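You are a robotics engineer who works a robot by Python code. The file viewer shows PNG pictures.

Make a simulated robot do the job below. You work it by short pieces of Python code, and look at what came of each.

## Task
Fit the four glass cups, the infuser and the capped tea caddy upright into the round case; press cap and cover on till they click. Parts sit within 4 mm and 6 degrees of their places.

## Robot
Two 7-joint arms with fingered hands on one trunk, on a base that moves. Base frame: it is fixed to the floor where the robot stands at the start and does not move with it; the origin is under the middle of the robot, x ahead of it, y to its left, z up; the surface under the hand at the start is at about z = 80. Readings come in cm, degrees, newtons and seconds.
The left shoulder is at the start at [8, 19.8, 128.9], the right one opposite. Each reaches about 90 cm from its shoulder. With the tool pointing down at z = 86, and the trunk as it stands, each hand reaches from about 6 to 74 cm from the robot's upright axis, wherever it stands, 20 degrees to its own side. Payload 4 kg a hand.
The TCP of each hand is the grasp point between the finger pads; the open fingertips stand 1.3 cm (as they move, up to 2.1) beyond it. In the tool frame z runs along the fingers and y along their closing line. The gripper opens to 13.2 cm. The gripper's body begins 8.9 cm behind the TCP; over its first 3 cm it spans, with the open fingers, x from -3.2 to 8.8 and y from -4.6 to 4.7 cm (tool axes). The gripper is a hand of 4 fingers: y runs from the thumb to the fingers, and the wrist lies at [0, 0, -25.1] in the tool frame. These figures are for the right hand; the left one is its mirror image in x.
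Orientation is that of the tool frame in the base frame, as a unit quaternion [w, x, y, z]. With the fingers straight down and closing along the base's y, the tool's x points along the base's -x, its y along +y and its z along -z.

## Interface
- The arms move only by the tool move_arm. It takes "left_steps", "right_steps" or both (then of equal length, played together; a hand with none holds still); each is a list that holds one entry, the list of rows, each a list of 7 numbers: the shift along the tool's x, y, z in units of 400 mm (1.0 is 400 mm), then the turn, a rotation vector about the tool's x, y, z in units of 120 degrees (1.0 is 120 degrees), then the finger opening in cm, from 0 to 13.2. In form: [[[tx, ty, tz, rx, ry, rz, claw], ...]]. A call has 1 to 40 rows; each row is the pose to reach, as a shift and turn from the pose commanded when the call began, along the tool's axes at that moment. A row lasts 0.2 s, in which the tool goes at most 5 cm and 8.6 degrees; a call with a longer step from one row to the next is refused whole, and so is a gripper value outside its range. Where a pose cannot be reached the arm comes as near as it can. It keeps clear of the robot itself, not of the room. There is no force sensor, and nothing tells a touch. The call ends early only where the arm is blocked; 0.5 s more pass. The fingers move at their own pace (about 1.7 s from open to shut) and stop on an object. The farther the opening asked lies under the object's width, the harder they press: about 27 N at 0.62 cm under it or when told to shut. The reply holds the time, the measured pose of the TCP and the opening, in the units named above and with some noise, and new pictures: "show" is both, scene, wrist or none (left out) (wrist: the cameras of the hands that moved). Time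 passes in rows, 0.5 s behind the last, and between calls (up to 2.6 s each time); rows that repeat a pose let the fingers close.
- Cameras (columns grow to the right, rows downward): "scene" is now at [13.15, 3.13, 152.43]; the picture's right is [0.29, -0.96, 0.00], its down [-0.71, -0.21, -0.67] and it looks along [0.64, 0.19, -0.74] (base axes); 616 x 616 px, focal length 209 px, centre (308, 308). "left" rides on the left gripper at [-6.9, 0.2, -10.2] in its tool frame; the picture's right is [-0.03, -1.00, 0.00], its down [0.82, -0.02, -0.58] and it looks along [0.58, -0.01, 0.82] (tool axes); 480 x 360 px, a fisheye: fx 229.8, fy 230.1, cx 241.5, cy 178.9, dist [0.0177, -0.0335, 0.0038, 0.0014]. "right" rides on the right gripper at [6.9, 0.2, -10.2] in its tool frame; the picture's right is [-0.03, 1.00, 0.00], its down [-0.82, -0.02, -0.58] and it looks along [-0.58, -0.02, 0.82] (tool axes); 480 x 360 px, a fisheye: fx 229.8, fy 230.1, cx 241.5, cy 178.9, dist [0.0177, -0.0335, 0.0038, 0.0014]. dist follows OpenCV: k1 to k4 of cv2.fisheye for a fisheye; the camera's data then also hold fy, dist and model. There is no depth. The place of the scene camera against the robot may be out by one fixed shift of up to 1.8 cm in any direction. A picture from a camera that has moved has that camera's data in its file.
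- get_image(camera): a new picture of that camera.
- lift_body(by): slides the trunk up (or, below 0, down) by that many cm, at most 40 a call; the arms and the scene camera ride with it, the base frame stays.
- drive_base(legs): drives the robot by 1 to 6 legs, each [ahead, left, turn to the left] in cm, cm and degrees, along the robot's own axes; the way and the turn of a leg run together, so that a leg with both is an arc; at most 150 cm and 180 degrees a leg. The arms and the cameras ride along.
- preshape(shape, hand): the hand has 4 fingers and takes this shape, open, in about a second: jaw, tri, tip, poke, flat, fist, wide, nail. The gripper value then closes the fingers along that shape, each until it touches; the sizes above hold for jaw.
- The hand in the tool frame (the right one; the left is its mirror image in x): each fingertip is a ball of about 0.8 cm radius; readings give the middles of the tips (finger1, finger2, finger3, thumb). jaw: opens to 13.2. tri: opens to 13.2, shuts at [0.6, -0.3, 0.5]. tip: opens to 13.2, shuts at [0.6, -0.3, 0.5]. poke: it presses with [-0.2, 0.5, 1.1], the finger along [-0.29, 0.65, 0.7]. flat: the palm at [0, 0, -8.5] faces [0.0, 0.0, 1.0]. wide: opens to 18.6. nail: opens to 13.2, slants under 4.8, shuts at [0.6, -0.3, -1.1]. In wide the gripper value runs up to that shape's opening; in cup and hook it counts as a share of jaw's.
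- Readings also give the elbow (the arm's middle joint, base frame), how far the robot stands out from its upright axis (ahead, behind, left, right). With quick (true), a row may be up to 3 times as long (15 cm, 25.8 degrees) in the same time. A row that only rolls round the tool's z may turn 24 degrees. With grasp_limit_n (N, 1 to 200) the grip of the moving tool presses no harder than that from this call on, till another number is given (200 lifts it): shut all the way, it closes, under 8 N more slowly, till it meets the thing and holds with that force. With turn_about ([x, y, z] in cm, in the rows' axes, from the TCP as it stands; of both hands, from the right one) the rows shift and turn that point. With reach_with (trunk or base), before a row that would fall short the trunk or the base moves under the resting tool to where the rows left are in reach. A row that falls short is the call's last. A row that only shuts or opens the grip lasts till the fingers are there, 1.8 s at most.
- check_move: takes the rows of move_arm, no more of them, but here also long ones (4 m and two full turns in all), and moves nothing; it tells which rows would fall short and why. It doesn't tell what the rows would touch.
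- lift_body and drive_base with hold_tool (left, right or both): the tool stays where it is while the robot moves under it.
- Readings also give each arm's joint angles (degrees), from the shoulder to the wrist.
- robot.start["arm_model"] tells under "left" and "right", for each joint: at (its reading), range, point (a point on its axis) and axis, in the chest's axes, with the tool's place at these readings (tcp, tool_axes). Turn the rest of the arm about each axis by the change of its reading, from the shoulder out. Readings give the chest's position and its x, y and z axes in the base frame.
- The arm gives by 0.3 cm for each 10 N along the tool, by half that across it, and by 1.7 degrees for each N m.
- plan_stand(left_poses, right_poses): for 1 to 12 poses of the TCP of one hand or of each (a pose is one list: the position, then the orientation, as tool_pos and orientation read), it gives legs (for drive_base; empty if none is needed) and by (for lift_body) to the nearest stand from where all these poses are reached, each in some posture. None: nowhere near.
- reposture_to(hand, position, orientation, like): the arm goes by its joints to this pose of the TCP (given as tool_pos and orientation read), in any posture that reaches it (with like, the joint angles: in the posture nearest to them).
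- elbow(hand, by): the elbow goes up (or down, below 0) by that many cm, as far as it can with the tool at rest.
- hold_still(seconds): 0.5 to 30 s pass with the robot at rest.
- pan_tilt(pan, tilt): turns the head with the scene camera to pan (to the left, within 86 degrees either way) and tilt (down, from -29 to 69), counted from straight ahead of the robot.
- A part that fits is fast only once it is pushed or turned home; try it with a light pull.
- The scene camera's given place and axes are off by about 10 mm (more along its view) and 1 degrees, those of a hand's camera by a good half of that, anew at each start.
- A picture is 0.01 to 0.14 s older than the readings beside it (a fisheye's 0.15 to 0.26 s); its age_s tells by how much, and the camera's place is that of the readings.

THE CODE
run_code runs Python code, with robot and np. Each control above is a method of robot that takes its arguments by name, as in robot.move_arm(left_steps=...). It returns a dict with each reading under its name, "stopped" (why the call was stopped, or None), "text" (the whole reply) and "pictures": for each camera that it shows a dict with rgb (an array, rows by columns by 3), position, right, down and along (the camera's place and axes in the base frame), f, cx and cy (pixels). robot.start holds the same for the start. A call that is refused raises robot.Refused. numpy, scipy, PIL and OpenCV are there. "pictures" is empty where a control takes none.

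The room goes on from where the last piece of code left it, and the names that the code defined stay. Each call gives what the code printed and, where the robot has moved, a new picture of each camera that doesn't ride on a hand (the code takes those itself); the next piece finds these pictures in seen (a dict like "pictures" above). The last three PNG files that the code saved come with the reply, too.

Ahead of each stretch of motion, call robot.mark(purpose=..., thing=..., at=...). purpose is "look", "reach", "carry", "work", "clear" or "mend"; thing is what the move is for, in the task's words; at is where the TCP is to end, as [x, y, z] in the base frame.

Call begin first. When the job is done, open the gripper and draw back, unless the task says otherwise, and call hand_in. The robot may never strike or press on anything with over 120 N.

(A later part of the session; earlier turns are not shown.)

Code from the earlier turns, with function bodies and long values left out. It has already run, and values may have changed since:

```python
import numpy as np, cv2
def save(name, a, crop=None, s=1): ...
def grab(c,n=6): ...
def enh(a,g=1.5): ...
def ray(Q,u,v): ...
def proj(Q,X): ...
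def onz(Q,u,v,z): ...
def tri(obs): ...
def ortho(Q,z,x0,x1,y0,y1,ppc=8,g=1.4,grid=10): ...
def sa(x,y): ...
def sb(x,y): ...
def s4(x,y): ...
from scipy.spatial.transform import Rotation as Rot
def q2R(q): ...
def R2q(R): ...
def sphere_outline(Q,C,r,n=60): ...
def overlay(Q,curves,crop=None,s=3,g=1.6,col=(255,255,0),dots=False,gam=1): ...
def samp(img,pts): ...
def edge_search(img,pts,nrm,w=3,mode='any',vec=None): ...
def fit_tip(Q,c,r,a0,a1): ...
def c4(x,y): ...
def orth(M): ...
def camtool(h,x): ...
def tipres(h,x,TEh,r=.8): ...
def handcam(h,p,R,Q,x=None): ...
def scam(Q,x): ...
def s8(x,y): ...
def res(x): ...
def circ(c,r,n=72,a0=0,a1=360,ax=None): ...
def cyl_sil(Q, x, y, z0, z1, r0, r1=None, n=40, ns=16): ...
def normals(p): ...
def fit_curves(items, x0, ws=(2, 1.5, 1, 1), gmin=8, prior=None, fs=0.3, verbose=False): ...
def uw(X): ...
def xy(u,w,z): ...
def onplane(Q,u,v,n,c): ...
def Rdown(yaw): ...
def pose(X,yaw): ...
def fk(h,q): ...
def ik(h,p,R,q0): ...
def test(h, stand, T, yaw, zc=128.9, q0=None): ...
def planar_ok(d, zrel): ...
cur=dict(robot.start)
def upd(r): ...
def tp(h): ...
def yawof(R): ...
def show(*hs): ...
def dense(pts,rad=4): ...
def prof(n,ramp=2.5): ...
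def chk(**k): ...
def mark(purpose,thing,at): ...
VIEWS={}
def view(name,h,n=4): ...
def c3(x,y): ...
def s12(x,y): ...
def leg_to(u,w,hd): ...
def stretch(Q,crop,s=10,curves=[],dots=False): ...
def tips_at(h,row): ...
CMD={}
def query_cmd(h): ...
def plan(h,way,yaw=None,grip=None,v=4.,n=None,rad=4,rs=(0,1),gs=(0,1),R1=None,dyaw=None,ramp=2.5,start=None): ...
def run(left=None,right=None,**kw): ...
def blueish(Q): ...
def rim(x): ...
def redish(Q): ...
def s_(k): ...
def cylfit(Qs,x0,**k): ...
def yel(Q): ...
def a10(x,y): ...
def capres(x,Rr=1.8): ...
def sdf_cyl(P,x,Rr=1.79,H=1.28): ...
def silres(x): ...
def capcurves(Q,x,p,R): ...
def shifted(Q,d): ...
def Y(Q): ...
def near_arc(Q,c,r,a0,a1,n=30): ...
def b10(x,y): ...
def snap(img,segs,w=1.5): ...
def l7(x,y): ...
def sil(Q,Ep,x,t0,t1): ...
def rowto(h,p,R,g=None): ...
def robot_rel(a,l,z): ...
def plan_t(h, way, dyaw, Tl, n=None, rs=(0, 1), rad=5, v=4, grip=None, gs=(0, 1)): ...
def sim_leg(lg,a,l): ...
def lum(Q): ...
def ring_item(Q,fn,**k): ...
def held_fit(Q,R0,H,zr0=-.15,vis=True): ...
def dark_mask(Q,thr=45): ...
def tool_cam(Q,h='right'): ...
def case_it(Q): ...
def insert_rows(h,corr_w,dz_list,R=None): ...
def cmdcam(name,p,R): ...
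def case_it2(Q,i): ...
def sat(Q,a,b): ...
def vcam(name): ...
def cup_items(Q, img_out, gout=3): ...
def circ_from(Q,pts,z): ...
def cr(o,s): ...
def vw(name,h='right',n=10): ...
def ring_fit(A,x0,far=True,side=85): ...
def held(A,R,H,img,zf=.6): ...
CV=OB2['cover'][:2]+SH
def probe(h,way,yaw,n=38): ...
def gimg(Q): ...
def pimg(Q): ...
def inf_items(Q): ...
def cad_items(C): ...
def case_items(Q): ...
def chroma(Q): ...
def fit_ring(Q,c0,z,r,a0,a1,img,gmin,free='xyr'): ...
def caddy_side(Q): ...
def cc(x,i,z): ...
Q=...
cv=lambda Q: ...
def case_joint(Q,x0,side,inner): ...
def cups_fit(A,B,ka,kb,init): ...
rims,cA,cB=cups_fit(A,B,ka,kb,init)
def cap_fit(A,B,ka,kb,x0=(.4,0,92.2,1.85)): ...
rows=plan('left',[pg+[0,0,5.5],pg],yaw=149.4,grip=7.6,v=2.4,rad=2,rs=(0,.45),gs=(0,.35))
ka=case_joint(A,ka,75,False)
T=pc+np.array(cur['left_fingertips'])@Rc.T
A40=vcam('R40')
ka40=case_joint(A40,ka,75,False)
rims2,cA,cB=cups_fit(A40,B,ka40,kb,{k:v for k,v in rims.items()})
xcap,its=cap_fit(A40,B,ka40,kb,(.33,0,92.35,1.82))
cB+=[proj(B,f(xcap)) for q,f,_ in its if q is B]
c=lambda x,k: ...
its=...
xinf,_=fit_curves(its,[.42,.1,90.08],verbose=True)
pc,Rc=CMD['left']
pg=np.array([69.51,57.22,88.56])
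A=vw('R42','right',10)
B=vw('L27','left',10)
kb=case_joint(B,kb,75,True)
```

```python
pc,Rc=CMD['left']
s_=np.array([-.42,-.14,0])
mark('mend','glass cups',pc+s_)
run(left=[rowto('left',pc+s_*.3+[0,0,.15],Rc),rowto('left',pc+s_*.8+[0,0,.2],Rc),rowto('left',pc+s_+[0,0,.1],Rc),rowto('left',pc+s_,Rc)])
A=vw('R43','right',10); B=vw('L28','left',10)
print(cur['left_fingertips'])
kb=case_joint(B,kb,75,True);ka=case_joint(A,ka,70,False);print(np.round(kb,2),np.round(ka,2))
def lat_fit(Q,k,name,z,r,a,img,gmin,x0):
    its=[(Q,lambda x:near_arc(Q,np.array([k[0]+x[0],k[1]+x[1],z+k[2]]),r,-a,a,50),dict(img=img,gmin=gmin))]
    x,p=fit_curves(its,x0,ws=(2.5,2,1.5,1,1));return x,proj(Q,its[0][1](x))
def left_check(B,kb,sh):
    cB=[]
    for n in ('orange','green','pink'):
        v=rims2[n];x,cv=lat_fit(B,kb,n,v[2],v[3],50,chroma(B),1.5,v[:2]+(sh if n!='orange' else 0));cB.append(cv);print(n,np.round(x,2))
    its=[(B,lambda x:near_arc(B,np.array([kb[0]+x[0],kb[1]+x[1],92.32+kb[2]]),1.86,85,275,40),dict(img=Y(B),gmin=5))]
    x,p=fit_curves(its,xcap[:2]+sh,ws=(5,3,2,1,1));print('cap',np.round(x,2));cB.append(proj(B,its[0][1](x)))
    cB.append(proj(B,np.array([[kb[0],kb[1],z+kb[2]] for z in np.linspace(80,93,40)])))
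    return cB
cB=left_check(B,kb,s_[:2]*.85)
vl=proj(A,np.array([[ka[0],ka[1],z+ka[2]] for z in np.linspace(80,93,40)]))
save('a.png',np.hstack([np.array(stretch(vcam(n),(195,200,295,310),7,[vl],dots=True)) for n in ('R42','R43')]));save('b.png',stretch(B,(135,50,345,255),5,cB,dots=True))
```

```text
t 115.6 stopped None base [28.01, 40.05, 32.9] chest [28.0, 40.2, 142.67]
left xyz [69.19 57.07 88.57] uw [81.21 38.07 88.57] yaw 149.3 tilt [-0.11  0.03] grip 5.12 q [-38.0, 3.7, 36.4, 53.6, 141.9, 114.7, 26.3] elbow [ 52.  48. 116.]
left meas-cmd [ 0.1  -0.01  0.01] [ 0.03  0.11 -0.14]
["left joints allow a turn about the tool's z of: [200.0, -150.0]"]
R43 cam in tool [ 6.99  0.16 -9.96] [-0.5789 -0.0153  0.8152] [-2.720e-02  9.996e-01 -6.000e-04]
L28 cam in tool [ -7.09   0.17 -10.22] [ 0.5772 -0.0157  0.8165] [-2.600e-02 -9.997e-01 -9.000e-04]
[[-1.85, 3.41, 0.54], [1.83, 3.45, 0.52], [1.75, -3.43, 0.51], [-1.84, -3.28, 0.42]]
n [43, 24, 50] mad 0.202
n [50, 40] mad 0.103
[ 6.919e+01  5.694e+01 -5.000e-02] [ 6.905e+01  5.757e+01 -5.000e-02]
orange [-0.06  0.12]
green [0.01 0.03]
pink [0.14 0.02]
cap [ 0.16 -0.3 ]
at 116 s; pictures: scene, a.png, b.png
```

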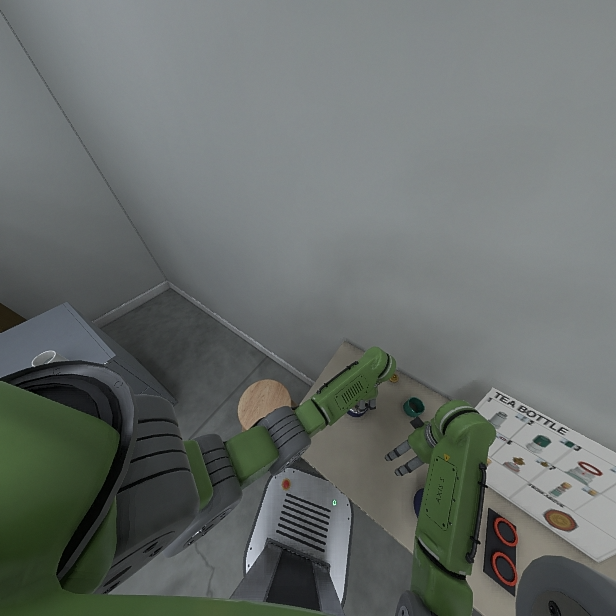

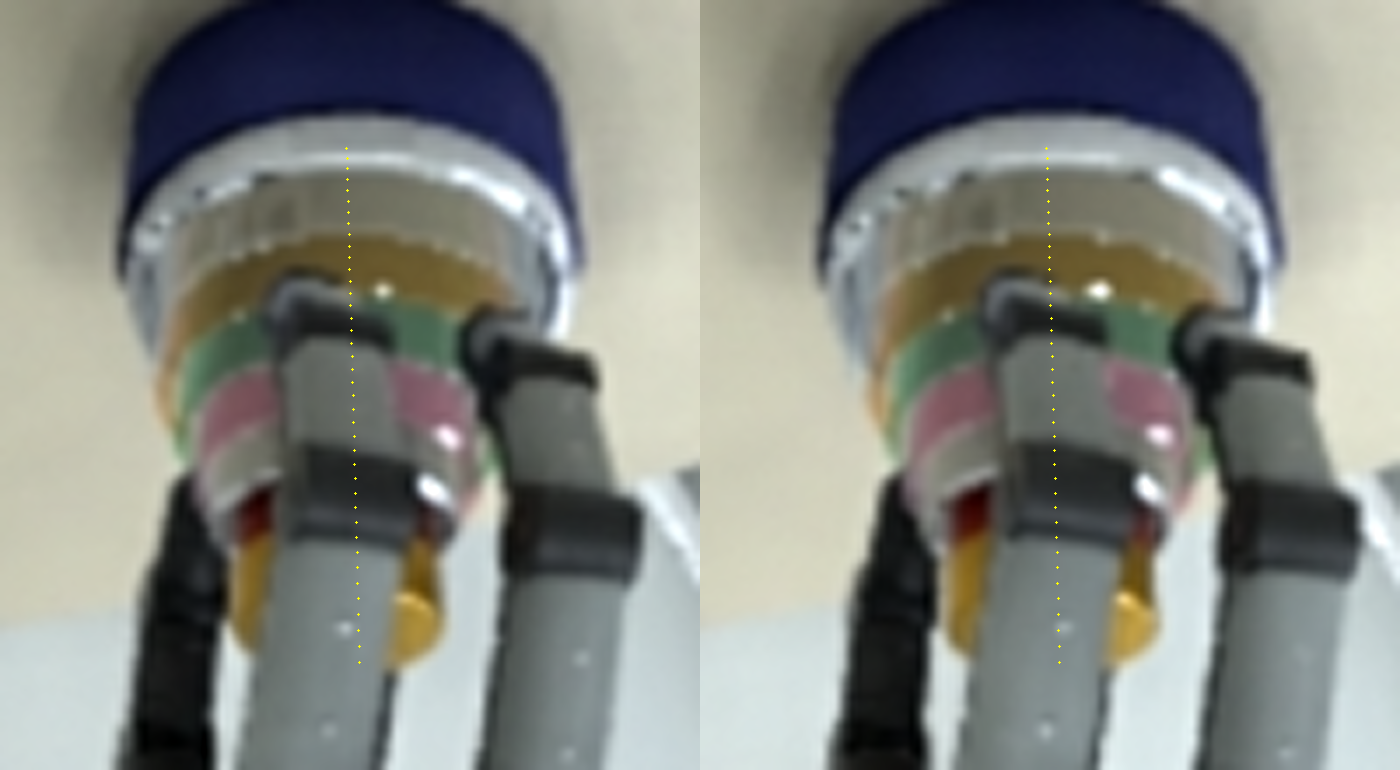

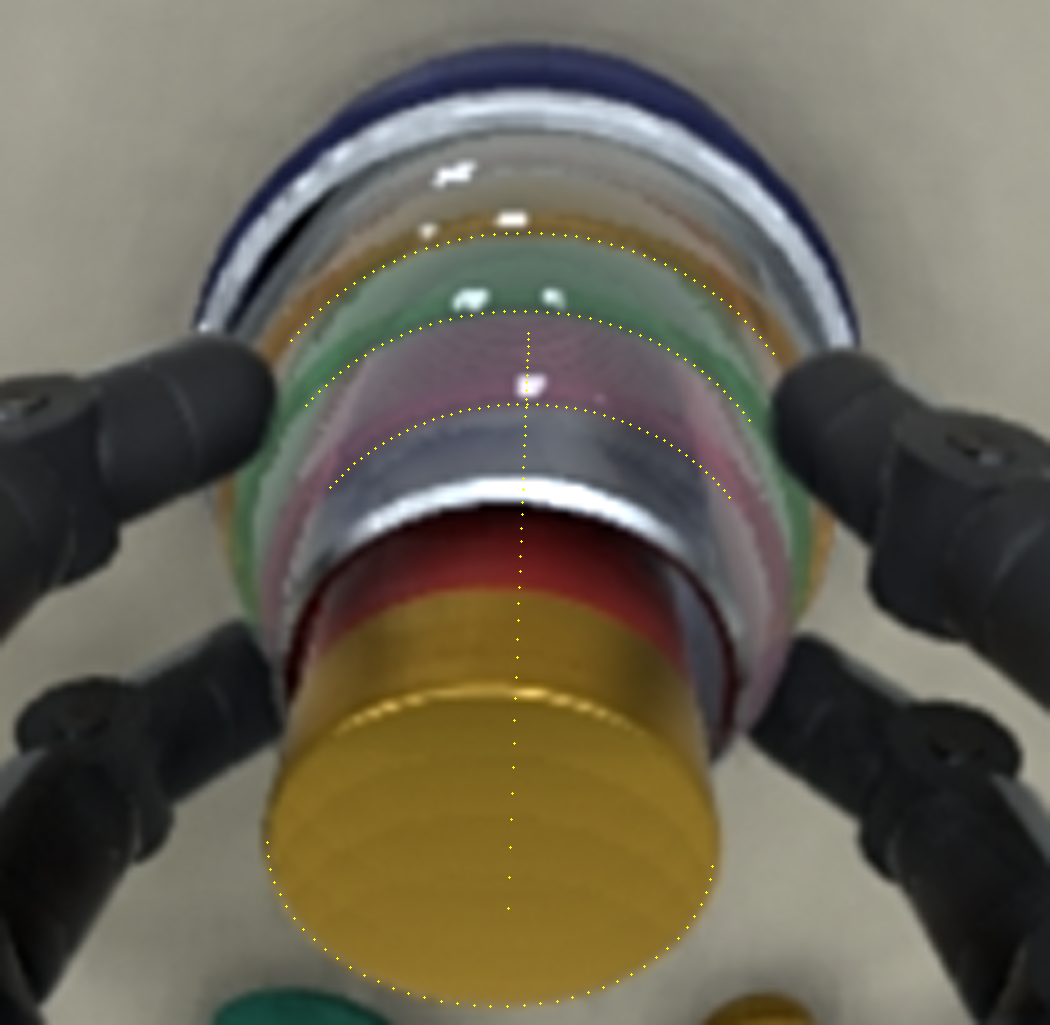

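```python
pc,Rc=CMD['left']
p1=pc+[-.06,.11,0]
mark('mend','glass cups',p1)
run(left=[rowto('left',p1,Rc)])
mark('clear','glass cups',p1+[0,0,9])
rows=[rowto('left',p1,Rc,7.4)]+[rowto('left',p1+[0,0,d],Rc,7.4) for d in (.8,2.6,5.2,7.6,9)]
run(left=rows)
A=vw('R44','right',10); B=vw('L29','left',10)
kb=case_joint(B,kb,100,True);ka=case_joint(A,ka,75,False);print(np.round(kb,2),np.round(ka,2))
init={k:v+[-.3,-.1,0,0] for k,v in rims2.items()};init['orange']=rims2['orange']+[-.2,0,0,0]
rims3,cA,cB=cups_fit(A,B,ka,kb,init)
xcap3,its=cap_fit(A,B,ka,kb,(.03,-.15,92.35,1.85));print('cap',np.round(xcap3,2))
cA+=[proj(A,f(xcap3)) for q,f,_ in its if q is A];cB+=[proj(B,f(xcap3)) for q,f,_ in its if q is B]
vlA=proj(A,np.array([[ka[0],ka[1],z+ka[2]] for z in np.linspace(80,93,40)]));vlB=proj(B,np.array([[kb[0],kb[1],z+kb[2]] for z in np.linspace(80,93,40)]))
save('a.png',stretch(A,(205,190,285,305),9,cA+[vlA],dots=True));save('b.png',stretch(B,(185,40,300,165),8,cB+[vlB],dots=True))
```

```text
t 116.1 stopped None base [28.01, 40.05, 32.9] chest [28.03, 40.19, 142.67]
left xyz [69.11 57.12 88.62] uw [81.14 38.14 88.62] yaw 149.3 tilt [0.03 0.11] grip 5.12 q [-38.0, 3.4, 36.5, 53.8, 141.9, 114.8, 26.3] elbow [ 52.  49. 116.]
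left meas-cmd [ 0.08 -0.07  0.06] [ 0.11 -0.03 -0.14]
["left joints allow a turn about the tool's z of: [200.0, -150.0]"]
t 118.8 stopped None base [28.01, 40.05, 32.9] chest [27.98, 40.19, 142.66]
left xyz [68.89 57.25 97.48] uw [80.96 38.32 97.48] yaw 149.3 tilt [-0.22  0.06] grip 7.3 q [-37.9, -1.3, 51.2, 56.0, 130.0, 134.4, 14.3] elbow [ 52.  48. 118.]
left meas-cmd [-0.14  0.06 -0.08] [ 0.06  0.22 -0.14]
["left joints allow a turn about the tool's z of: [200.0, -170.0]"]
R44 cam in tool [ 7.    0.16 -9.97] [-0.5788 -0.0151  0.8153] [-2.720e-02  9.996e-01 -9.000e-04]
L29 cam in tool [ -7.     0.12 -10.29] [ 0.5795 -0.0162  0.8149] [-0.0259 -0.9996 -0.0016]
n [45, 32, 46] mad 0.202
n [50, 40] mad 0.104
[69.24 56.99  0.1 ] [ 6.903e+01  5.759e+01 -6.000e-02]
orange [-8.000e-02  1.200e-01  8.702e+01  3.460e+00] [40, 42] off 0.15
green [-1.0e-01  7.0e-02  8.8e+01  3.0e+00] [38, 43] off 0.12
pink [4.000e-02 7.000e-02 8.902e+01 2.520e+00] [38, 43] off 0.08
n [30, 30, 8, 8] mad 0.184
cap [-4.000e-02 -1.800e-01  9.239e+01  1.840e+00]
at 119 s; pictures: scene, a.png, b.png
```

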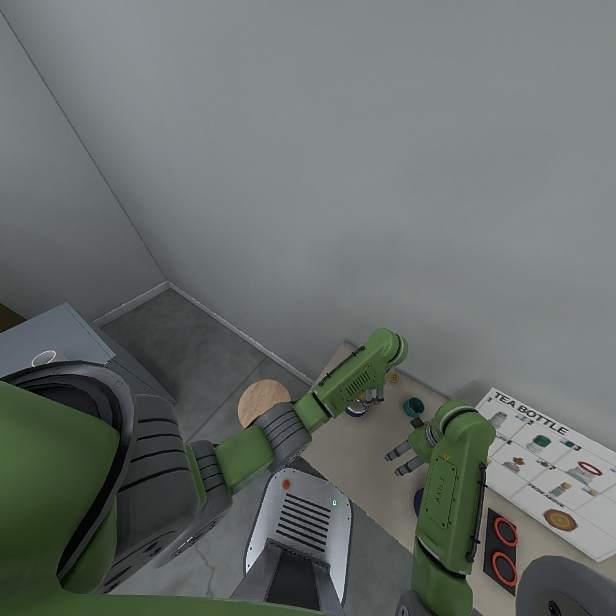

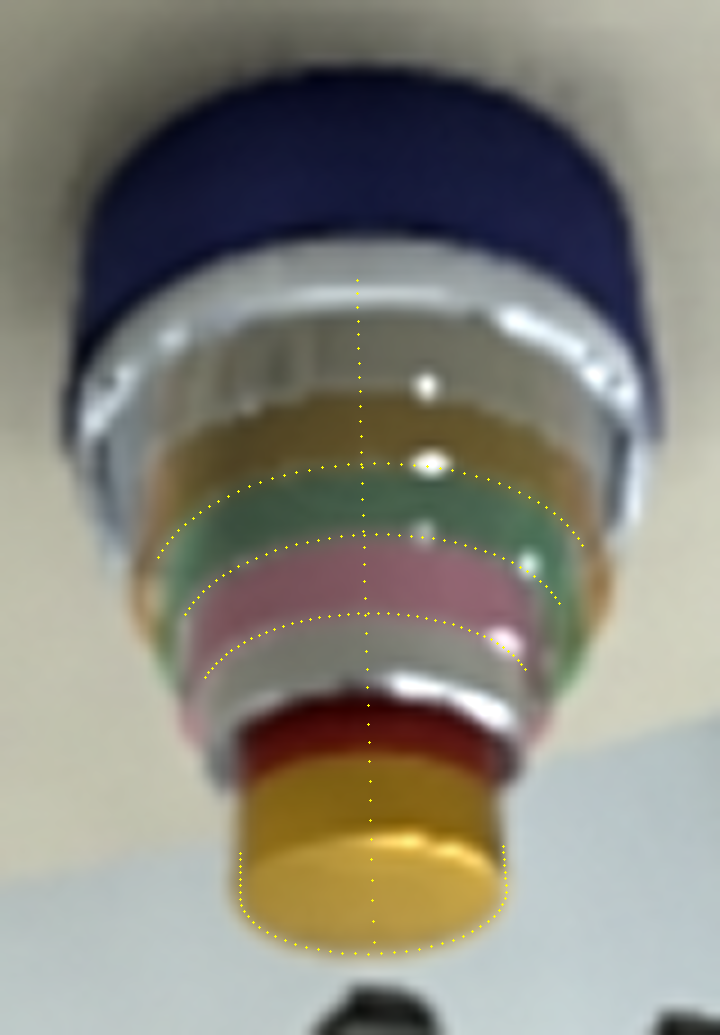

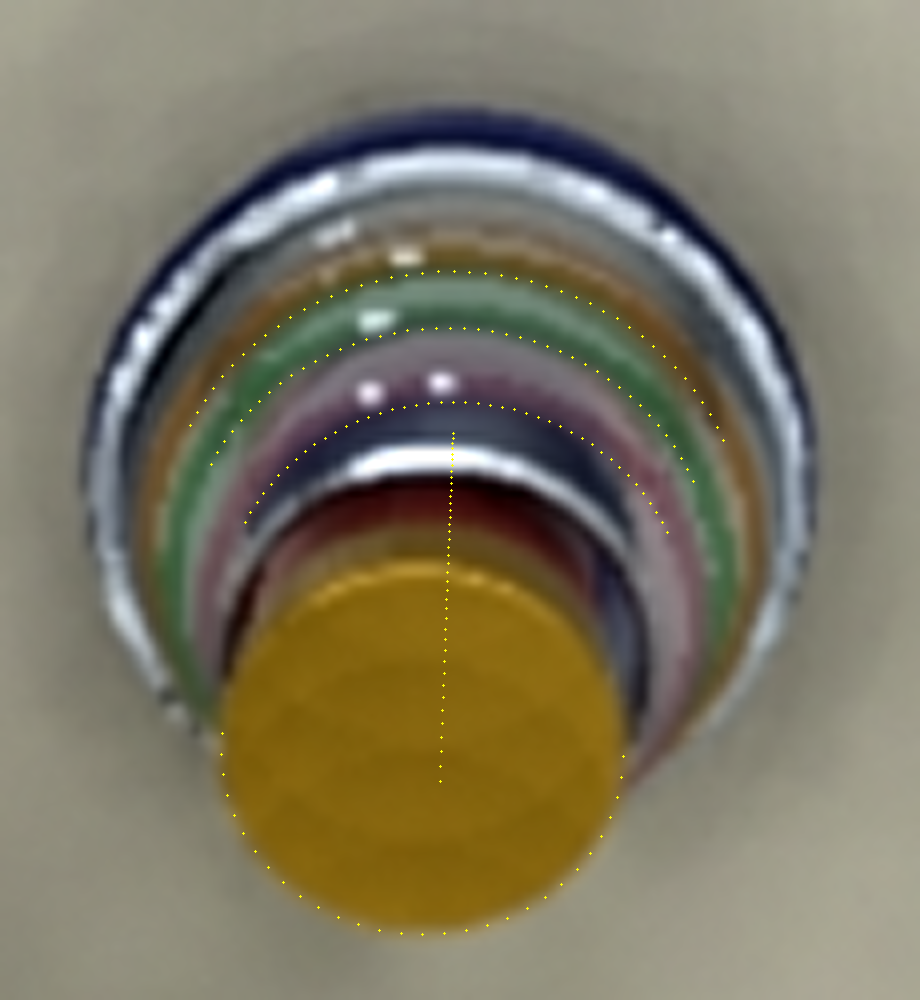

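```python
print(CV)
parkL=np.array([49.5,69.,96.])
def seq(y1,y2,zc=103.5):
    W=[(np.r_[CV[:2],97.],y1),(np.r_[CV[:2],87.6],y1),(np.r_[CV[:2],95],y1),(np.array([65.5,34,zc]),y1+(y2-y1)*.35),(np.array([69.2,57.1,zc]),y2),(np.array([69.2,57.1,90]),y2)]
    rows=[];p0=CMD['right'][0];y0=80
    for p,y in W:
        n=max(2,int(np.ceil(np.linalg.norm(p-p0)/3.2)))
        for f in np.linspace(0,1,n+1)[1:]: rows.append(rowto('right',p0+f*(p-p0),Rdown(y0+f*(y-y0))))
        p0,y0=p,y
    pl,Rl=CMD['left']
    rl=[rowto('left',pl+min(1,(i+1)/8)*(parkL-pl),Rl) for i in range(len(rows))]
    r=robot.check_move(left_steps=[rl],right_steps=[rows]);print(y1,y2,len(rows),r['text'].split('\n')[0][:330])
for y1,y2 in ((80,80),(80,50),(60,60),(60,30),(40,40),(25,25),(0,25)): seq(y1,y2)
```

```text
[63.30931546 22.01605536]
80 80 29 right hand would fall short: row 14, 15, 16, 17, 18, 19, 20, 21, 22, 23, 24, 25, 26 (row 14: the arm would meet the robot's body; short by 1.6 cm and 0.0 degrees; no clear posture reaches the last pose from here; it does with the base 7.1 cm ahead and 7.1 to the left; it does with the tool turned by [5.0, 30.0, 0.0] degrees abou
80 50 29 right hand would fall short: row 14, 15, 16, 17, 18, 19, 20, 21, 22, 23, 24, 25 (row 14: the arm would meet the robot's body; short by 1.6 cm and 1.0 degrees; no clear posture reaches the last pose from here; it does with the base 7.1 cm ahead and 7.1 to the left; it does with the tool turned by [-3.0, 30.0, 0.0] degrees about t
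60 60 29 right hand would fall short: row 14, 15, 16, 17, 18, 19, 20, 21, 22, 23, 24, 25 (row 14: the arm would meet the robot's body; short by 1.9 cm and 0.0 degrees; no clear posture reaches the last pose from here; it does with the base 7.1 cm ahead and 7.1 to the left; it does with the tool turned by [15.0, 26.0, 0.0] degrees about t
60 30 29 right hand would fall short: row 14, 15, 16, 17, 18, 19, 20, 21, 22, 23, 24, 25, 26 (row 14: the arm would meet the robot's body; short by 1.6 cm and 1.0 degrees; no clear posture reaches the last pose from here; it does with the base 7.1 cm ahead and 7.1 to the left; it does with the tool turned by [8.0, 29.0, 0.0] degrees abou
40 40 29 right hand would fall short: row 14, 15, 16, 17, 18, 19, 20, 21, 22, 23, 24, 25 (row 14: the arm would meet the robot's body; short by 1.6 cm and 0.0 degrees; no clear posture reaches the last pose from here; it does with the base 7.1 cm ahead and 7.1 to the left; it does with the tool turned by [3.0, 30.0, 0.0] degrees about th
25 25 29 right hand would fall short: row 14, 15, 16, 17, 18, 19, 20, 21, 22, 23, 24, 25 (row 14: the arm would meet the robot's body; short by 1.8 cm and 0.0 degrees; no clear posture reaches the last pose from here; it does with the base 7.1 cm ahead and 7.1 to the left; it does with the tool turned by [10.0, 28.0, 0.0] degrees about t
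0 25 29 right hand would fall short: row 14, 15, 16, 17, 18, 19, 20, 21, 22, 23, 24, 25 (row 14: the arm would meet the robot's body; short by 1.7 cm and 1.0 degrees; no clear posture reaches the last pose from here; it does with the base 7.1 cm ahead and 7.1 to the left; it does with the tool turned by [10.0, 28.0, 0.0] degrees about t
at 119 s; pictures: scene
```

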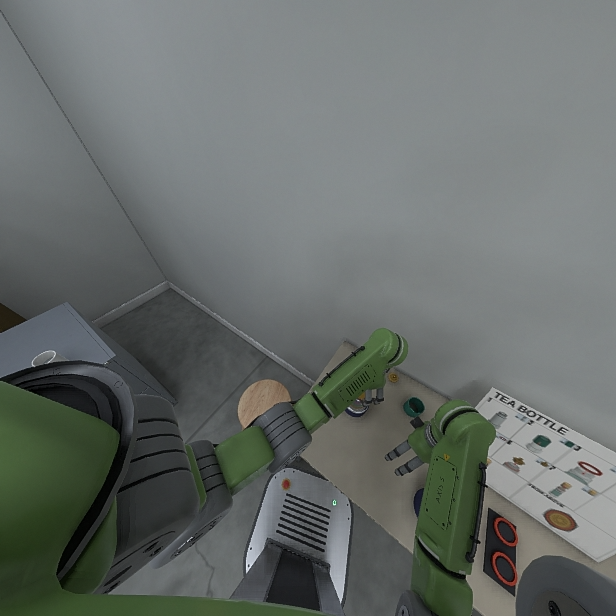

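```python
def seq2(W,verbose=True):
    rows=[];P=[];p0=CMD['right'][0];y0=80
    for p,y in W:
        p=np.array(p,float);n=max(1,int(np.ceil(np.linalg.norm(p-p0)/3.2)))
        for f in np.linspace(0,1,n+1)[1:]: rows.append(rowto('right',p0+f*(p-p0),Rdown(y0+f*(y-y0))));P.append(p0+f*(p-p0))
        p0,y0=p,y
    pl,Rl=CMD['left']
    rl=[rowto('left',pl+min(1,(i+1)/8)*(parkL-pl),Rl) for i in range(len(rows))]
    t=robot.check_move(left_steps=[rl],right_steps=[rows])['text'].split('\n')[0]
    import re
    m=re.search(r'\(row (\d+)',t)
    print(len(rows),(np.round(P[int(m.group(1))-1],1) if m else ''),t[:210])
cv=list(CV[:2])
for y1,y2 in ((80,80),(60,40),(40,25)):
  for mid in ([[65,30,91],[69,44,97],[69.2,49,101.5]],[[68,28,91],[73,40,96],[72,49,101.5]],[[66,32,90],[69,45,94],[69.2,48,101.5]]):
    print(y1,y2,mid,end=' ')
    seq2([(cv+[96],y1),(cv+[87.6],y1),(cv+[90],y1),(mid[0],y1),(mid[1],(y1+y2)/2),(mid[2],y2),([69.2,57.1,101.5],y2),([69.2,57.1,90],y2)])
```

```text
80 80 [[65, 30, 91], [69, 44, 97], [69.2, 49, 101.5]] 27 [63.9 24.7 90.3] right hand would fall short: row 10, 11, 12, 13, 14, 15, 16, 17, 18, 19, 20, 21, 22, 23, 24, 25, 26, 27 (row 10: the arm would meet the robot's body; short by 1.3 cm and 0.0 degrees; no clear posture reaches th
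80 80 [[68, 28, 91], [73, 40, 96], [72, 49, 101.5]] 28  every row is in reach
80 80 [[66, 32, 90], [69, 45, 94], [69.2, 48, 101.5]] 28 [64.  24.5 90. ] right hand would fall short: row 10, 11, 12, 13, 14, 15, 16, 17, 18, 19, 20, 21, 22, 23, 24, 25, 26, 27, 28 (row 10: the arm would meet the robot's body; short by 1.1 cm and 0.0 degrees; no clear posture reache
60 40 [[65, 30, 91], [69, 44, 97], [69.2, 49, 101.5]] 27 [63.9 24.7 90.3] right hand would fall short: row 10, 11, 12, 13, 14, 15, 16, 17, 18, 19, 20, 21, 22, 23, 24, 25, 26, 27 (row 10: the arm would meet the robot's body; short by 1.2 cm and 0.0 degrees; no clear posture reaches th
60 40 [[68, 28, 91], [73, 40, 96], [72, 49, 101.5]] 28  every row is in reach
60 40 [[66, 32, 90], [69, 45, 94], [69.2, 48, 101.5]] 28 [64.  24.5 90. ] right hand would fall short: row 10, 11, 12, 13, 14, 15, 16, 17, 18, 19, 20, 21, 22, 23, 24, 25, 26, 27, 28 (row 10: the arm would meet the robot's body; short by 1.1 cm and 0.0 degrees; no clear posture reache
40 25 [[65, 30, 91], [69, 44, 97], [69.2, 49, 101.5]] 27 [63.9 24.7 90.3] right hand would fall short: row 10, 11, 12, 13, 14, 15, 16, 17, 18, 19, 20, 21, 22, 23, 24, 25, 26, 27 (row 10: the arm would meet the robot's body; short by 1.3 cm and 0.0 degrees; no clear posture reaches th
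40 25 [[68, 28, 91], [73, 40, 96], [72, 49, 101.5]] 28  every row is in reach
40 25 [[66, 32, 90], [69, 45, 94], [69.2, 48, 101.5]] 28 [64.  24.5 90. ] right hand would fall short: row 10, 11, 12, 13, 14, 15, 16, 17, 18, 19, 20, 21, 22, 23, 24, 25, 26, 27, 28 (row 10: the arm would meet the robot's body; short by 1.1 cm and 0.0 degrees; no clear posture reache
at 119 s; pictures: scene
```

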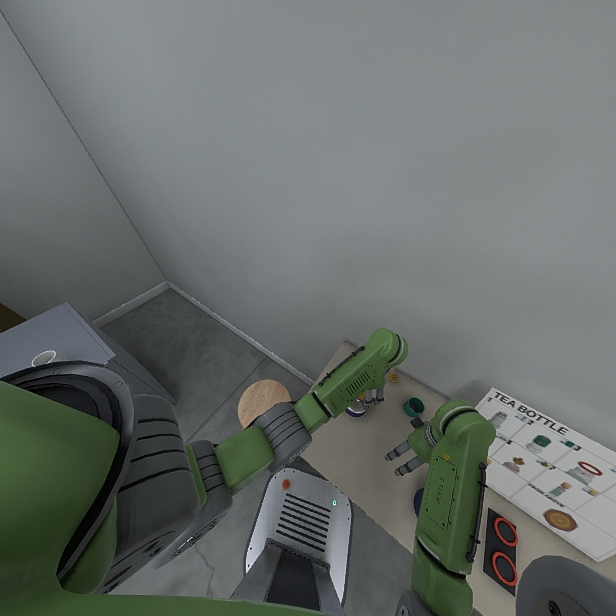

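```python
pC=np.r_[CV[:2],94.]
N=9
rr=plan('right',[pC+[.3,2,1.5],pC],yaw=60,grip=12.5,n=N,rad=2)
rl=plan('left',[parkL],yaw=149.4,n=N)
chk(left=rl,right=rr)
mark('reach','cover',pC)
run(left=rl,right=rr)
A=vw('R45','right',10); B=vw('L30','left',10)
save('a.png',A['f32'].astype(np.uint8),None,2); save('b.png',B['f32'].astype(np.uint8),None,2)
```

```text
[9, 9] right hand would fall short: row 6 (row 6: the arm would meet the robot's body; short by 0.6 cm and 1.0 degrees; another posture of the arm reaches the last pose; with reach_with the robot looks for a place from which the rows are in reach)
left fingertips at the last pose, as now bent (base frame): [[45.6, 66.0, 95.4], [48.7, 64.2, 95.5], [53.3, 71.9, 95.5], [50.1, 73.8, 95.5]]
right fingertips at the last pose, as now bent (base frame): [[56.2, 24.0, 93.4], [58.0, 27.1, 93.4], [70.3, 20.0, 93.5], [68.5, 16.9, 93.4]]
t 119.4 stopped stopped in row 1 (right hand): the arm was blocked (arm near the robot's body); the commanded pose is now the measured one base [28.01, 40.05, 32.9] chest [27.97, 40.19, 142.67]
left xyz [68.89 57.22 97.53] uw [80.96 38.29 97.53] yaw 149.3 tilt [-0.22  0.06] grip 7.3 q [-37.9, -1.3, 51.3, 55.9, 129.9, 134.5, 14.2] elbow [ 52.  48. 118.]
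right xyz [65.69 37.42 96.97] uw [72.93 19.91 96.97] yaw 79.9 tilt [0. 0.] grip 12.63 q [8.1, -40.8, 41.7, 112.7, 118.5, 149.7, -26.5] elbow [ 44.  15. 113.]
left meas-cmd [ 19.39 -11.78   1.53] [ 0.06  0.22 -0.14]
right meas-cmd [ 2.38 15.4   2.97] [ 0.    0.   19.86]
["left joints allow a turn about the tool's z of: [200.0, -170.0]", "right joints allow a turn about the tool's z of: [210.0, -10.0]", "stopped in row 1 (right hand): the arm was blocked (arm near the robot's body); the commanded pose is now the measured one"]
R45 cam in tool [ 6.99  0.16 -9.96] [-0.5789 -0.0153  0.8152] [-2.720e-02  9.996e-01 -6.000e-04]
L30 cam in tool [ -7.     0.11 -10.29] [ 0.5789 -0.0161  0.8153] [-0.0258 -0.9997 -0.0015]
at 119 s; pictures: scene, a.png, b.png
```

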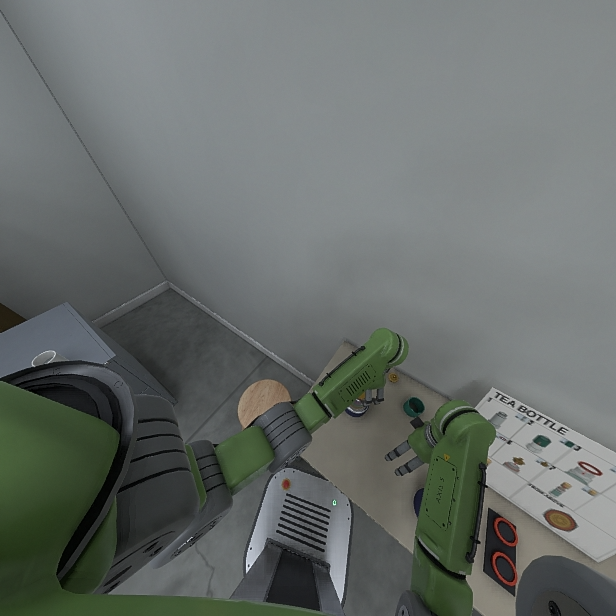

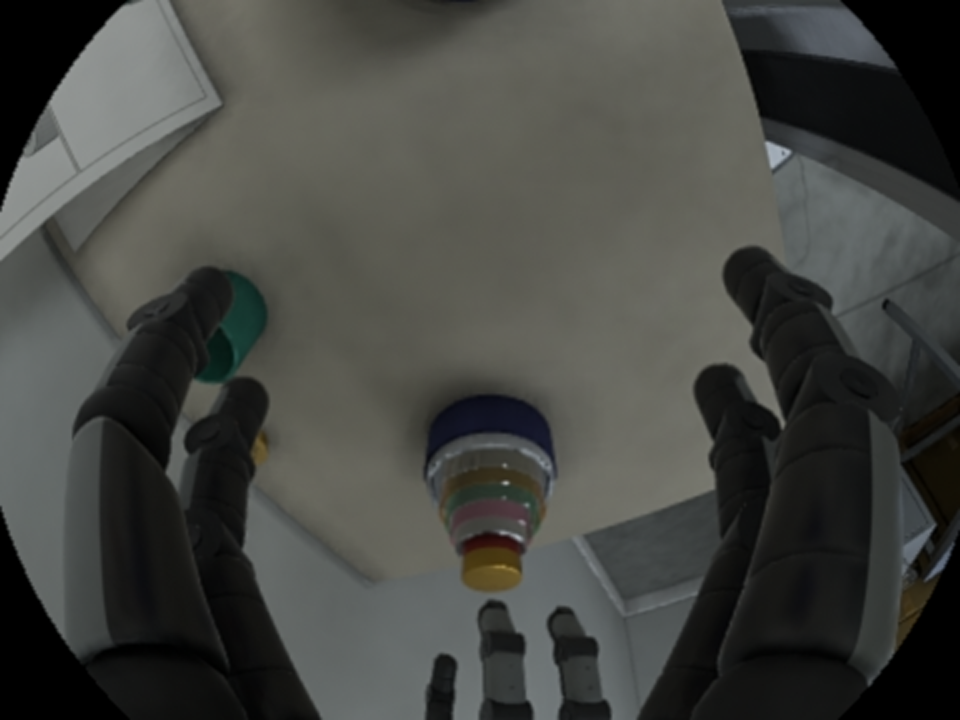

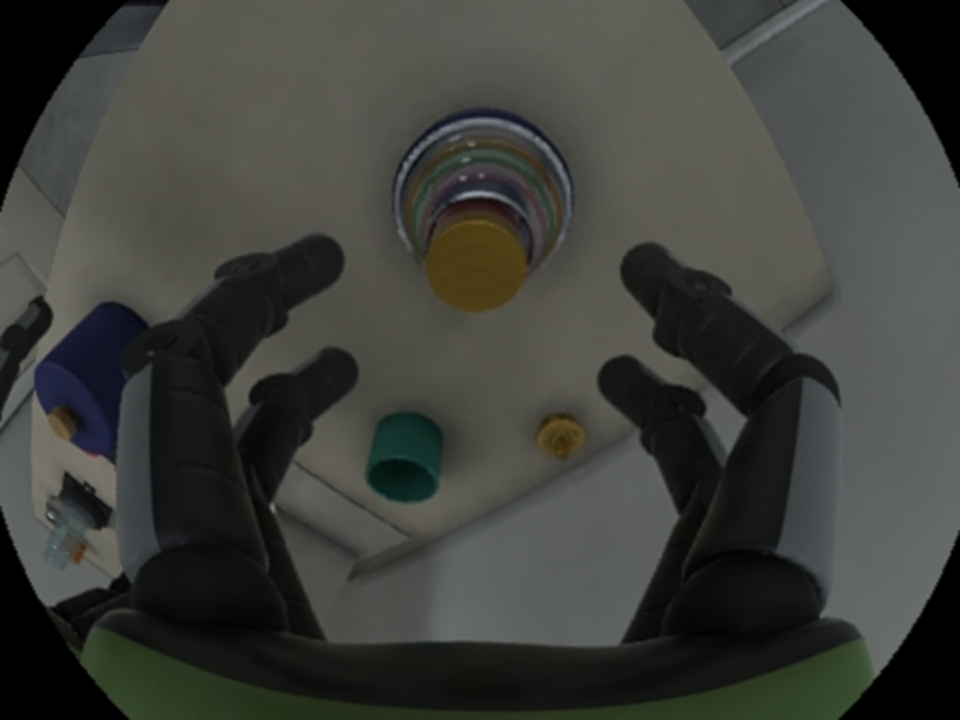

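```python
for h in ('left','right'): query_cmd(h); print(h,np.round(CMD[h][0],2),round(yawof(CMD[h][1]),1))
print(cur['text'])
am=robot.start['arm_model']['right']
print(am)
```

```text
left cmd [68.93 57.21 97.6 ] yaw 149.24 tilt [0.   0.03] meas-cmd [-0.04  0.01 -0.07]
left [68.93 57.21 97.6 ] 149.2
right cmd [65.7  37.4  97.03] yaw 79.76 tilt [0.06 0.13] meas-cmd [-0.01  0.02 -0.06]
right [65.7  37.4  97.03] 79.8
time: 119.4
left_tool_pos: [68.89, 57.22, 97.53]
left_orientation: [0.0, 0.964, -0.265, -0.002]
left_grip_width: 7.3
left_shape: jaw
left_fingertips: [[-1.77, 4.49, 0.62], [1.76, 4.48, 0.47], [1.77, -4.52, 0.5], [-1.79, -4.49, 0.41]]
left_joint angles: [-37.9, -1.3, 51.3, 55.9, 129.9, 134.5, 14.2]
left_elbow: [38.58, 59.91, 118.07]
right_tool_pos: [65.69, 37.42, 96.97]
right_orientation: [0.0, -0.642, 0.767, 0.0]
right_grip_width: 12.63
right_shape: jaw
right_fingertips: [[1.83, 7.12, 0.64], [-1.66, 7.07, 0.64], [-1.81, -7.09, 0.52], [1.76, -7.12, 0.61]]
right_joint angles: [8.1, -40.8, 41.7, 112.7, 118.5, 149.7, -26.5]
right_elbow: [39.13, 25.09, 113.16]
left joints allow a turn about the tool's z of: [200.0, -170.0]
right joints allow a turn about the tool's z of: [210.0, -10.0]
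trunk travel left (down, up): [-83.7, 0.3]
robot x, y, heading: [28.01, 40.05, 32.9]
stands out: [51.4, 27.5, 29.2, 30.4]
chest position: [27.97, 40.19, 142.67]
chest axes: [[0.8398, 0.543, -0.0012], [-0.543, 0.8398, 0.0007], [0.0014, 0.0, 1.0]]
head pan, tilt: [16.6, 47.6]
stopped in row 1 (right hand): the arm was blocked (arm near the robot's body); the commanded pose is now the measured one
{'at': [-22.34, 67.97, -14.99, 65.32, 105.23, 164.49, 37.56], 'range': [[-107.0, 107.0], [-66.0, 124.0], [-26.0, 95.0], [2.0, 147.0], [-164.0, 164.0], [-164.0, 164.0], [-172.0, 172.0]], 'point': [[7.61, -19.96, 10.01], [7.64, -19.95, 0.01], [22.05, -14.02, -6.24], [36.48, -8.09, -13.43], [46.01, -4.18, -11.94], [62.88, 2.75, -2.04], [62.91, 2.77, -9.04]], 'axis': [[0.0028, 0.0015, -1.0], [0.38, -0.925, -0.0003], [0.38, -0.925, -0.0003], [0.38, -0.925, -0.0003], [0.813, 0.3339, 0.477], [0.6888, 0.529, -0.4957], [0.0047, 0.0023, -1.0]], 'slides': [False, False, False, False, False, False, False], 'tcp': [63.0, 2.81, -27.18], 'tool_axes': [[-1.0, 0.0, -0.0047], [0.0, 1.0, 0.0023], [0.0047, 0.0023, -1.0]]}
at 119 s; pictures: scene
```

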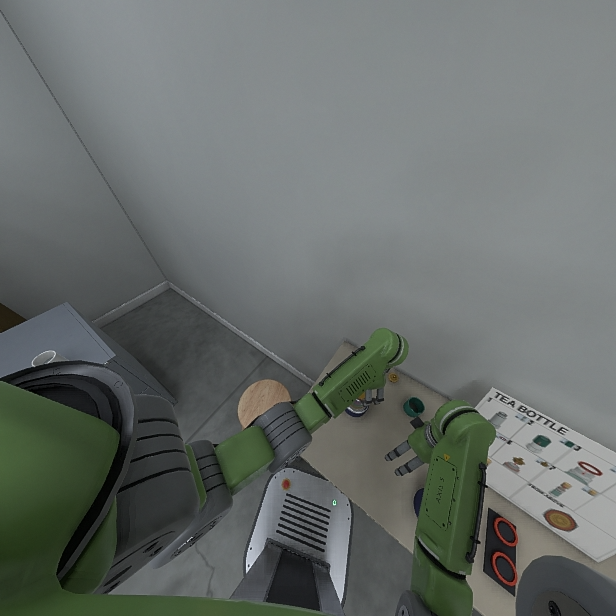

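```python
def t1(rr,rl=None):
    k=dict(right_steps=[rr])
    if rl: k['left_steps']=[rl]
    return robot.check_move(**k)['text'].split('\n')[0][:220]
for way,yaw in (([pC+[.3,2,1.5],pC],60),([[69,30,96],pC],60),([[71,30,96],pC+[3,0,1],pC],60),([[69,30,96],pC],80),([[69,30,96],pC],40)):
    rr=plan('right',way,yaw=yaw,grip=12.5,rad=5);print(len(rr),yaw,t1(rr))
q=lambda y:list(np.roll(Rot.from_matrix(Rdown(y)).as_quat(),1))
r=robot.plan_stand(right_poses=[list(np.r_[CV[:2],z])+q(60) for z in (87.6,95)]+[[65,33,98]+q(60),[69.2,57.1,102]+q(60),[69.2,57.1,90]+q(60)])
print(r['text'][:400])
for k,v in VIEWS.items():
    if 'base' in v: print(k,v['base'],end='; ')
```

```text
7 60 every row is in reach
7 60 every row is in reach
8 60 every row is in reach
7 80 every row is in reach
8 40 every row is in reach
legs: [[-7.5, 15.0, 0.0]]
by: 0.0
R1 [-0.19, 0.12, -0.0]; S1 [-0.19, 0.12, -0.0]; R2 [-0.19, 0.12, -0.0]; R3 [46.65, -19.17, 10.2]; L1 [46.65, -19.17, 10.2]; S2 [46.65, -19.17, 10.2]; R4 [46.65, -19.17, 10.2]; R5 [46.65, -19.17, 10.2]; L2 [46.65, -19.17, 10.2]; R6 [46.65, -19.17, 10.2]; L3 [46.65, -19.17, 10.2]; L4 [46.65, -19.17, 10.2]; S3 [46.65, -19.17, 10.2]; R7 [46.65, -19.17, 10.2]; L5 [46.65, -19.17, 10.2]; R8 [46.65, -19.17, 10.2]; L6 [46.64, -19.16, 10.2]; R9 [46.64, -19.16, 10.2]; L7 [46.64, -19.17, 10.2]; R10 [46.64, -19.17, 10.2]; L8 [46.65, -19.17, 10.2]; R11 [46.65, -19.17, 10.2]; L9 [46.65, -19.17, 10.2]; R12 [28.0, 40.06, 32.9]; L10 [28.0, 40.06, 32.9]; S4 [28.0, 40.06, 32.9]; R13 [28.01, 40.05, 32.9]; L11 [28.01, 40.05, 32.9]; R14 [28.01, 40.05, 32.9]; L12 [28.01, 40.05, 32.9]; R15 [28.01, 40.05, 32.9]; R16 [28.01, 40.05, 32.9]; L13 [28.01, 40.05, 32.9]; R17 [28.01, 40.05, 32.9]; R18 [28.01, 40.05, 32.9]; L14 [28.01, 40.05, 32.9]; R19 [28.01, 40.05, 32.9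]; R20 [28.01, 40.05, 32.9]; R21 [28.01, 40.05, 32.9]; L15 [28.01, 40.05, 32.9]; R22 [28.01, 40.05, 32.9]; R23 [28.01, 40.05, 32.9]; L16 [28.01, 40.05, 32.9]; R24 [28.01, 40.05, 32.9]; R25 [28.01, 40.05, 32.9]; R26 [28.01, 40.05, 32.9]; R27 [28.01, 40.05, 32.9]; R28 [28.01, 40.05, 32.9]; L17 [28.01, 40.05, 32.9]; R29 [28.01, 40.05, 32.9]; R30 [28.01, 40.05, 32.9]; R31 [28.01, 40.05, 32.9]; L18 [28.01, 40.05, 32.9]; R32 [28.01, 40.05, 32.9]; R33 [28.01, 40.05, 32.9]; L19 [28.01, 40.05, 32.9]; R34 [28.01, 40.05, 32.9]; R35 [28.01, 40.05, 32.9]; L20 [28.01, 40.05, 32.9]; R36 [28.01, 40.05, 32.9]; L21 [28.01, 40.05, 32.9]; S40 [28.01, 40.05, 32.9]; R37 [28.01, 40.05, 32.9]; L22 [28.01, 40.05, 32.9]; R38 [28.01, 40.05, 32.9]; L23 [28.01, 40.05, 32.9]; R39 [28.01, 40.05, 32.9]; L24 [28.01, 40.05, 32.9]; R40 [28.01, 40.05, 32.9]; L25 [28.01, 40.05, 32.9]; R41 [28.01, 40.05, 32.9]; L26 [28.01, 40.05, 32.9]; R42 [28.01, 40.05, 32.9]; L27 [28.01, 40.05, 32.9]; R43 [28.01, 40.05, 32.9]; L28 [28.01, 40.05, 32.9]; R44 [28.01, 40.05, 32.9]; L29 [28.01, 40.05, 32.9]; R45 [28.01, 40.05, 32.9]; L30 [28.01, 40.05, 32.9];
at 119 s; pictures: scene
```

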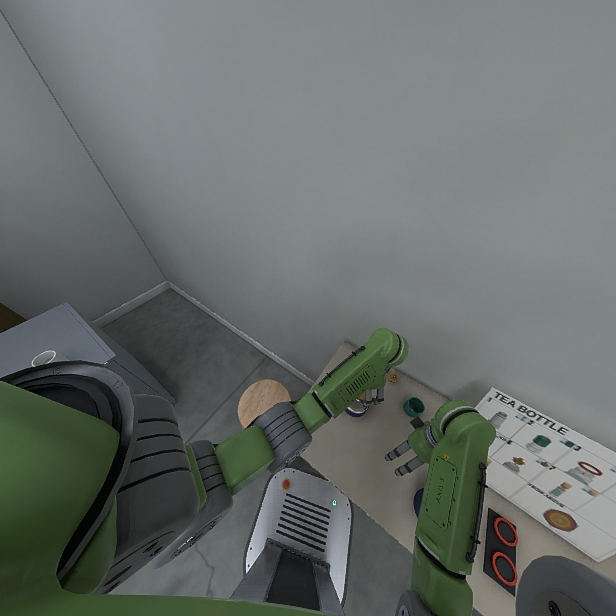

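```python
hd=np.radians(32.9);fw=np.array([np.cos(hd),np.sin(hd),0]);lf=np.array([-fw[1],fw[0],0]);b0=np.array([28,40.05,0])
def foot_(back):
    P=[(-27.5-back,-27),(-27.5-back,27),(25-back,27),(25-back,-27),(-27.5-back,-27)]
    return np.vstack([np.linspace(b0+a[0]*fw+a[1]*lf,b0+b[0]*fw+b[1]*lf,25) for a,b in zip(P[:-1],P[1:])])
rear=np.linspace(b0-37.5*fw-27*lf,b0-37.5*fw+27*lf,9)
good=[]
for k,v in VIEWS.items():
    if 'cmd' in v and k not in('R45','L30'): Q=vcam(k)
    elif 'tp' in v: Q=handcam(v['h'],*v['tp'],v)
    else: continue
    p=proj(Q,rear);ins=(np.hypot(p[:,0]-241,p[:,1]-179)<235)&(p[:,1]>0)&(p[:,1]<330)
    if ins.sum()>=4: good.append((k,int(ins.sum()),Q))
print([g[:2] for g in good])
ims=[np.array(overlay(Q,[proj(Q,foot_(10))],(0,0,480,360),1,2.0,dots=True)) for k,n,Q in good[-6:]]
while len(ims)%3: ims.append(ims[-1]*0)
if ims: save('a.png',np.vstack([np.hstack(ims[i:i+3]) for i in range(0,len(ims),3)]))
```

```text
[('L1', 9), ('L2', 9), ('L3', 9), ('L4', 9), ('L5', 9), ('L6', 9), ('L7', 9), ('L8', 9), ('L10', 7), ('L11', 7), ('L12', 7), ('L13', 7), ('L14', 7), ('L15', 7), ('L16', 7), ('L17', 7), ('L18', 7), ('L19', 7), ('L20', 7), ('L21', 7), ('R37', 5), ('R38', 5), ('R39', 5), ('R40', 5), ('R41', 5), ('R42', 5), ('R43', 5), ('R44', 5), ('R45', 5)]
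at 119 s; pictures: a.png
```

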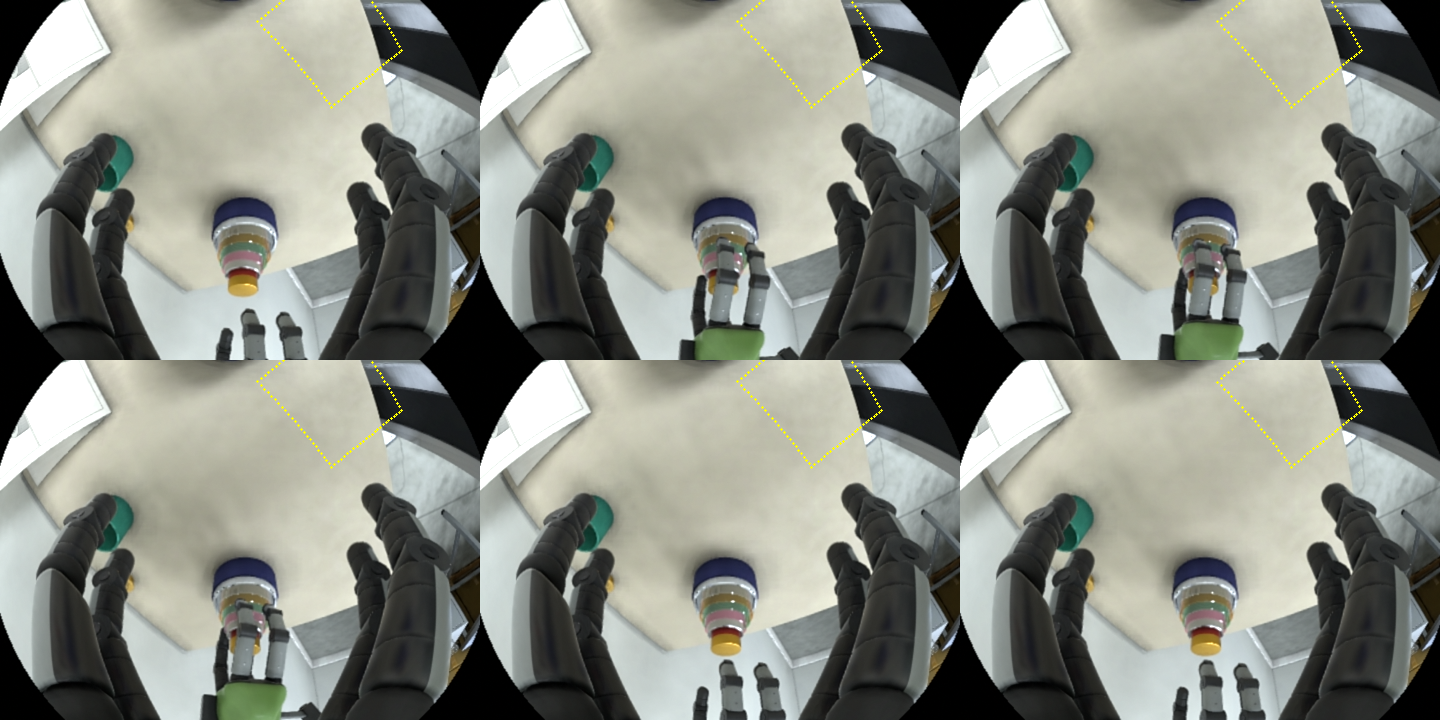

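```python
G={g[0]:g[2] for g in good}
ims=[np.array(overlay(G[k],[proj(G[k],foot_(10))],(0,0,480,360),1,2.0,dots=True)) for k in ('L1','L2','L4','L8','L10','L21')]
save('a.png',np.vstack([np.hstack(ims[i:i+3]) for i in range(0,6,3)]))
```

```text
at 119 s; pictures: a.png
```

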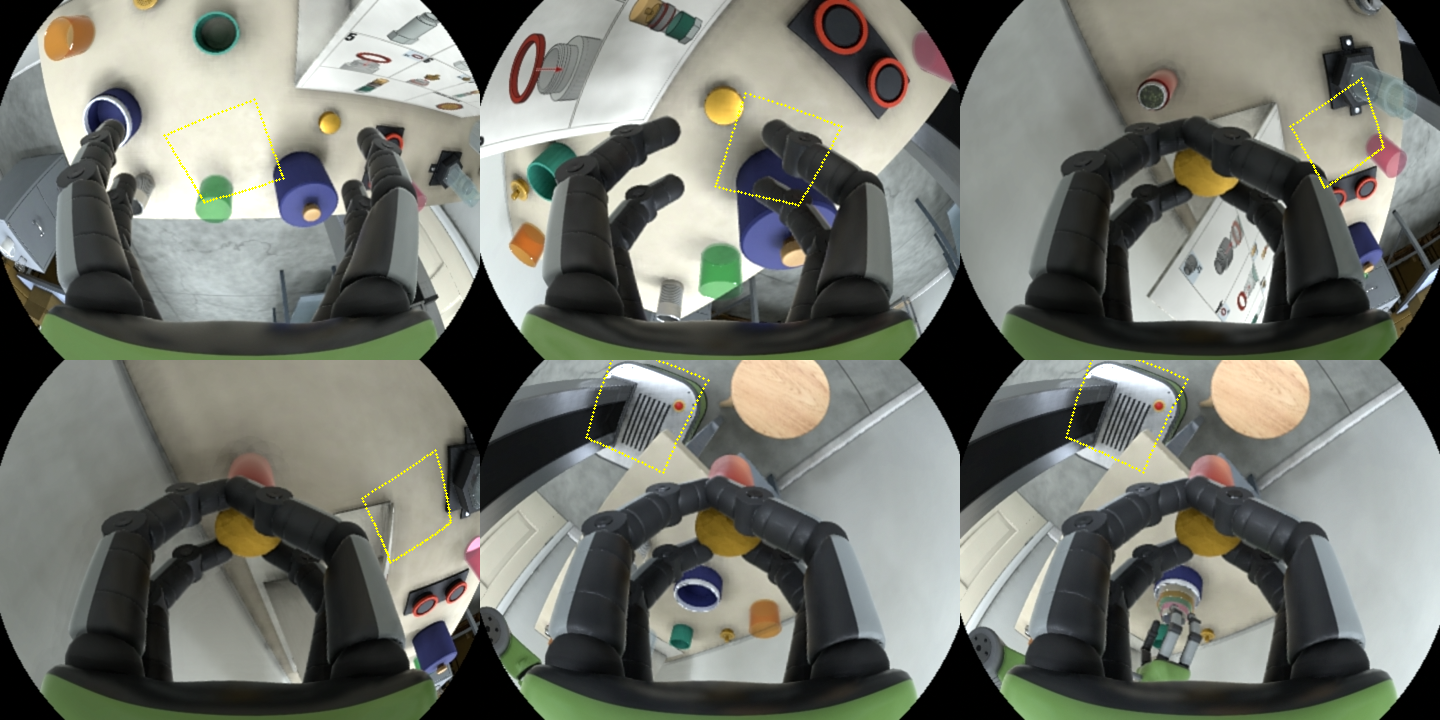

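```python
mark('reach','cover',pC)
r=upd(robot.drive_base(legs=[[-10,0,0]]));show('left','right')
for h in ('left','right'): query_cmd(h)
N=8
rr=plan('right',[pC+[-.5,1.5,1.5],pC],yaw=60,grip=12.5,n=N,rad=2)
rl=plan('left',[parkL],yaw=149.4,n=N)
print(t1(rr,rl))
def seq3(W):
    rows=[];P=[];p0=CMD['right'][0];y0=yawof(CMD['right'][1])
    for p,y in W:
        p=np.array(p,float);n=max(1,int(np.ceil(np.linalg.norm(p-p0)/3.2)))
        for f in np.linspace(0,1,n+1)[1:]: rows.append(rowto('right',p0+f*(p-p0),Rdown(y0+f*(y-y0))))
        p0,y0=p,y
    pl,Rl=CMD['left']
    print(t1(rows,[rowto('left',pl+min(1,(i+1)/8)*(parkL-pl),Rl) for i in range(len(rows))]))
seq3([(cv+[94],60),(cv+[87.6],60),(cv+[91],60),([68,48,102],60),([69.2,57.1,102],60),([69.2,57.1,90],60)])
```

```text
t 122.2 stopped None base [19.37, 34.49, 32.7] chest [19.25, 34.65, 142.13]
left xyz [60.31 51.62 97.74] uw [71.25 35.   97.74] yaw 149.3 tilt [0.06 0.22] grip 7.3 q [-37.9, -2.3, 54.6, 53.5, 130.0, 134.4, 14.3] elbow [ 43.  46. 118.]
right xyz [57.14 31.83 97.04] uw [63.26 16.62 97.04] yaw 79.8 tilt [0.19 0.31] grip 12.63 q [8.1, -39.0, 39.6, 114.8, 114.3, 154.6, -30.7] elbow [ 35.  11. 112.]
left cmd [60.63 51.76 97.57] yaw 149.20 tilt [-0.06  0.06] meas-cmd [-0.32 -0.14  0.17]
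right cmd [57.33 31.95 97.04] yaw 79.71 tilt [0.07 0.14] meas-cmd [-0.19 -0.12  0.  ]
every row is in reach
every row is in reach
at 122 s; pictures: scene
```

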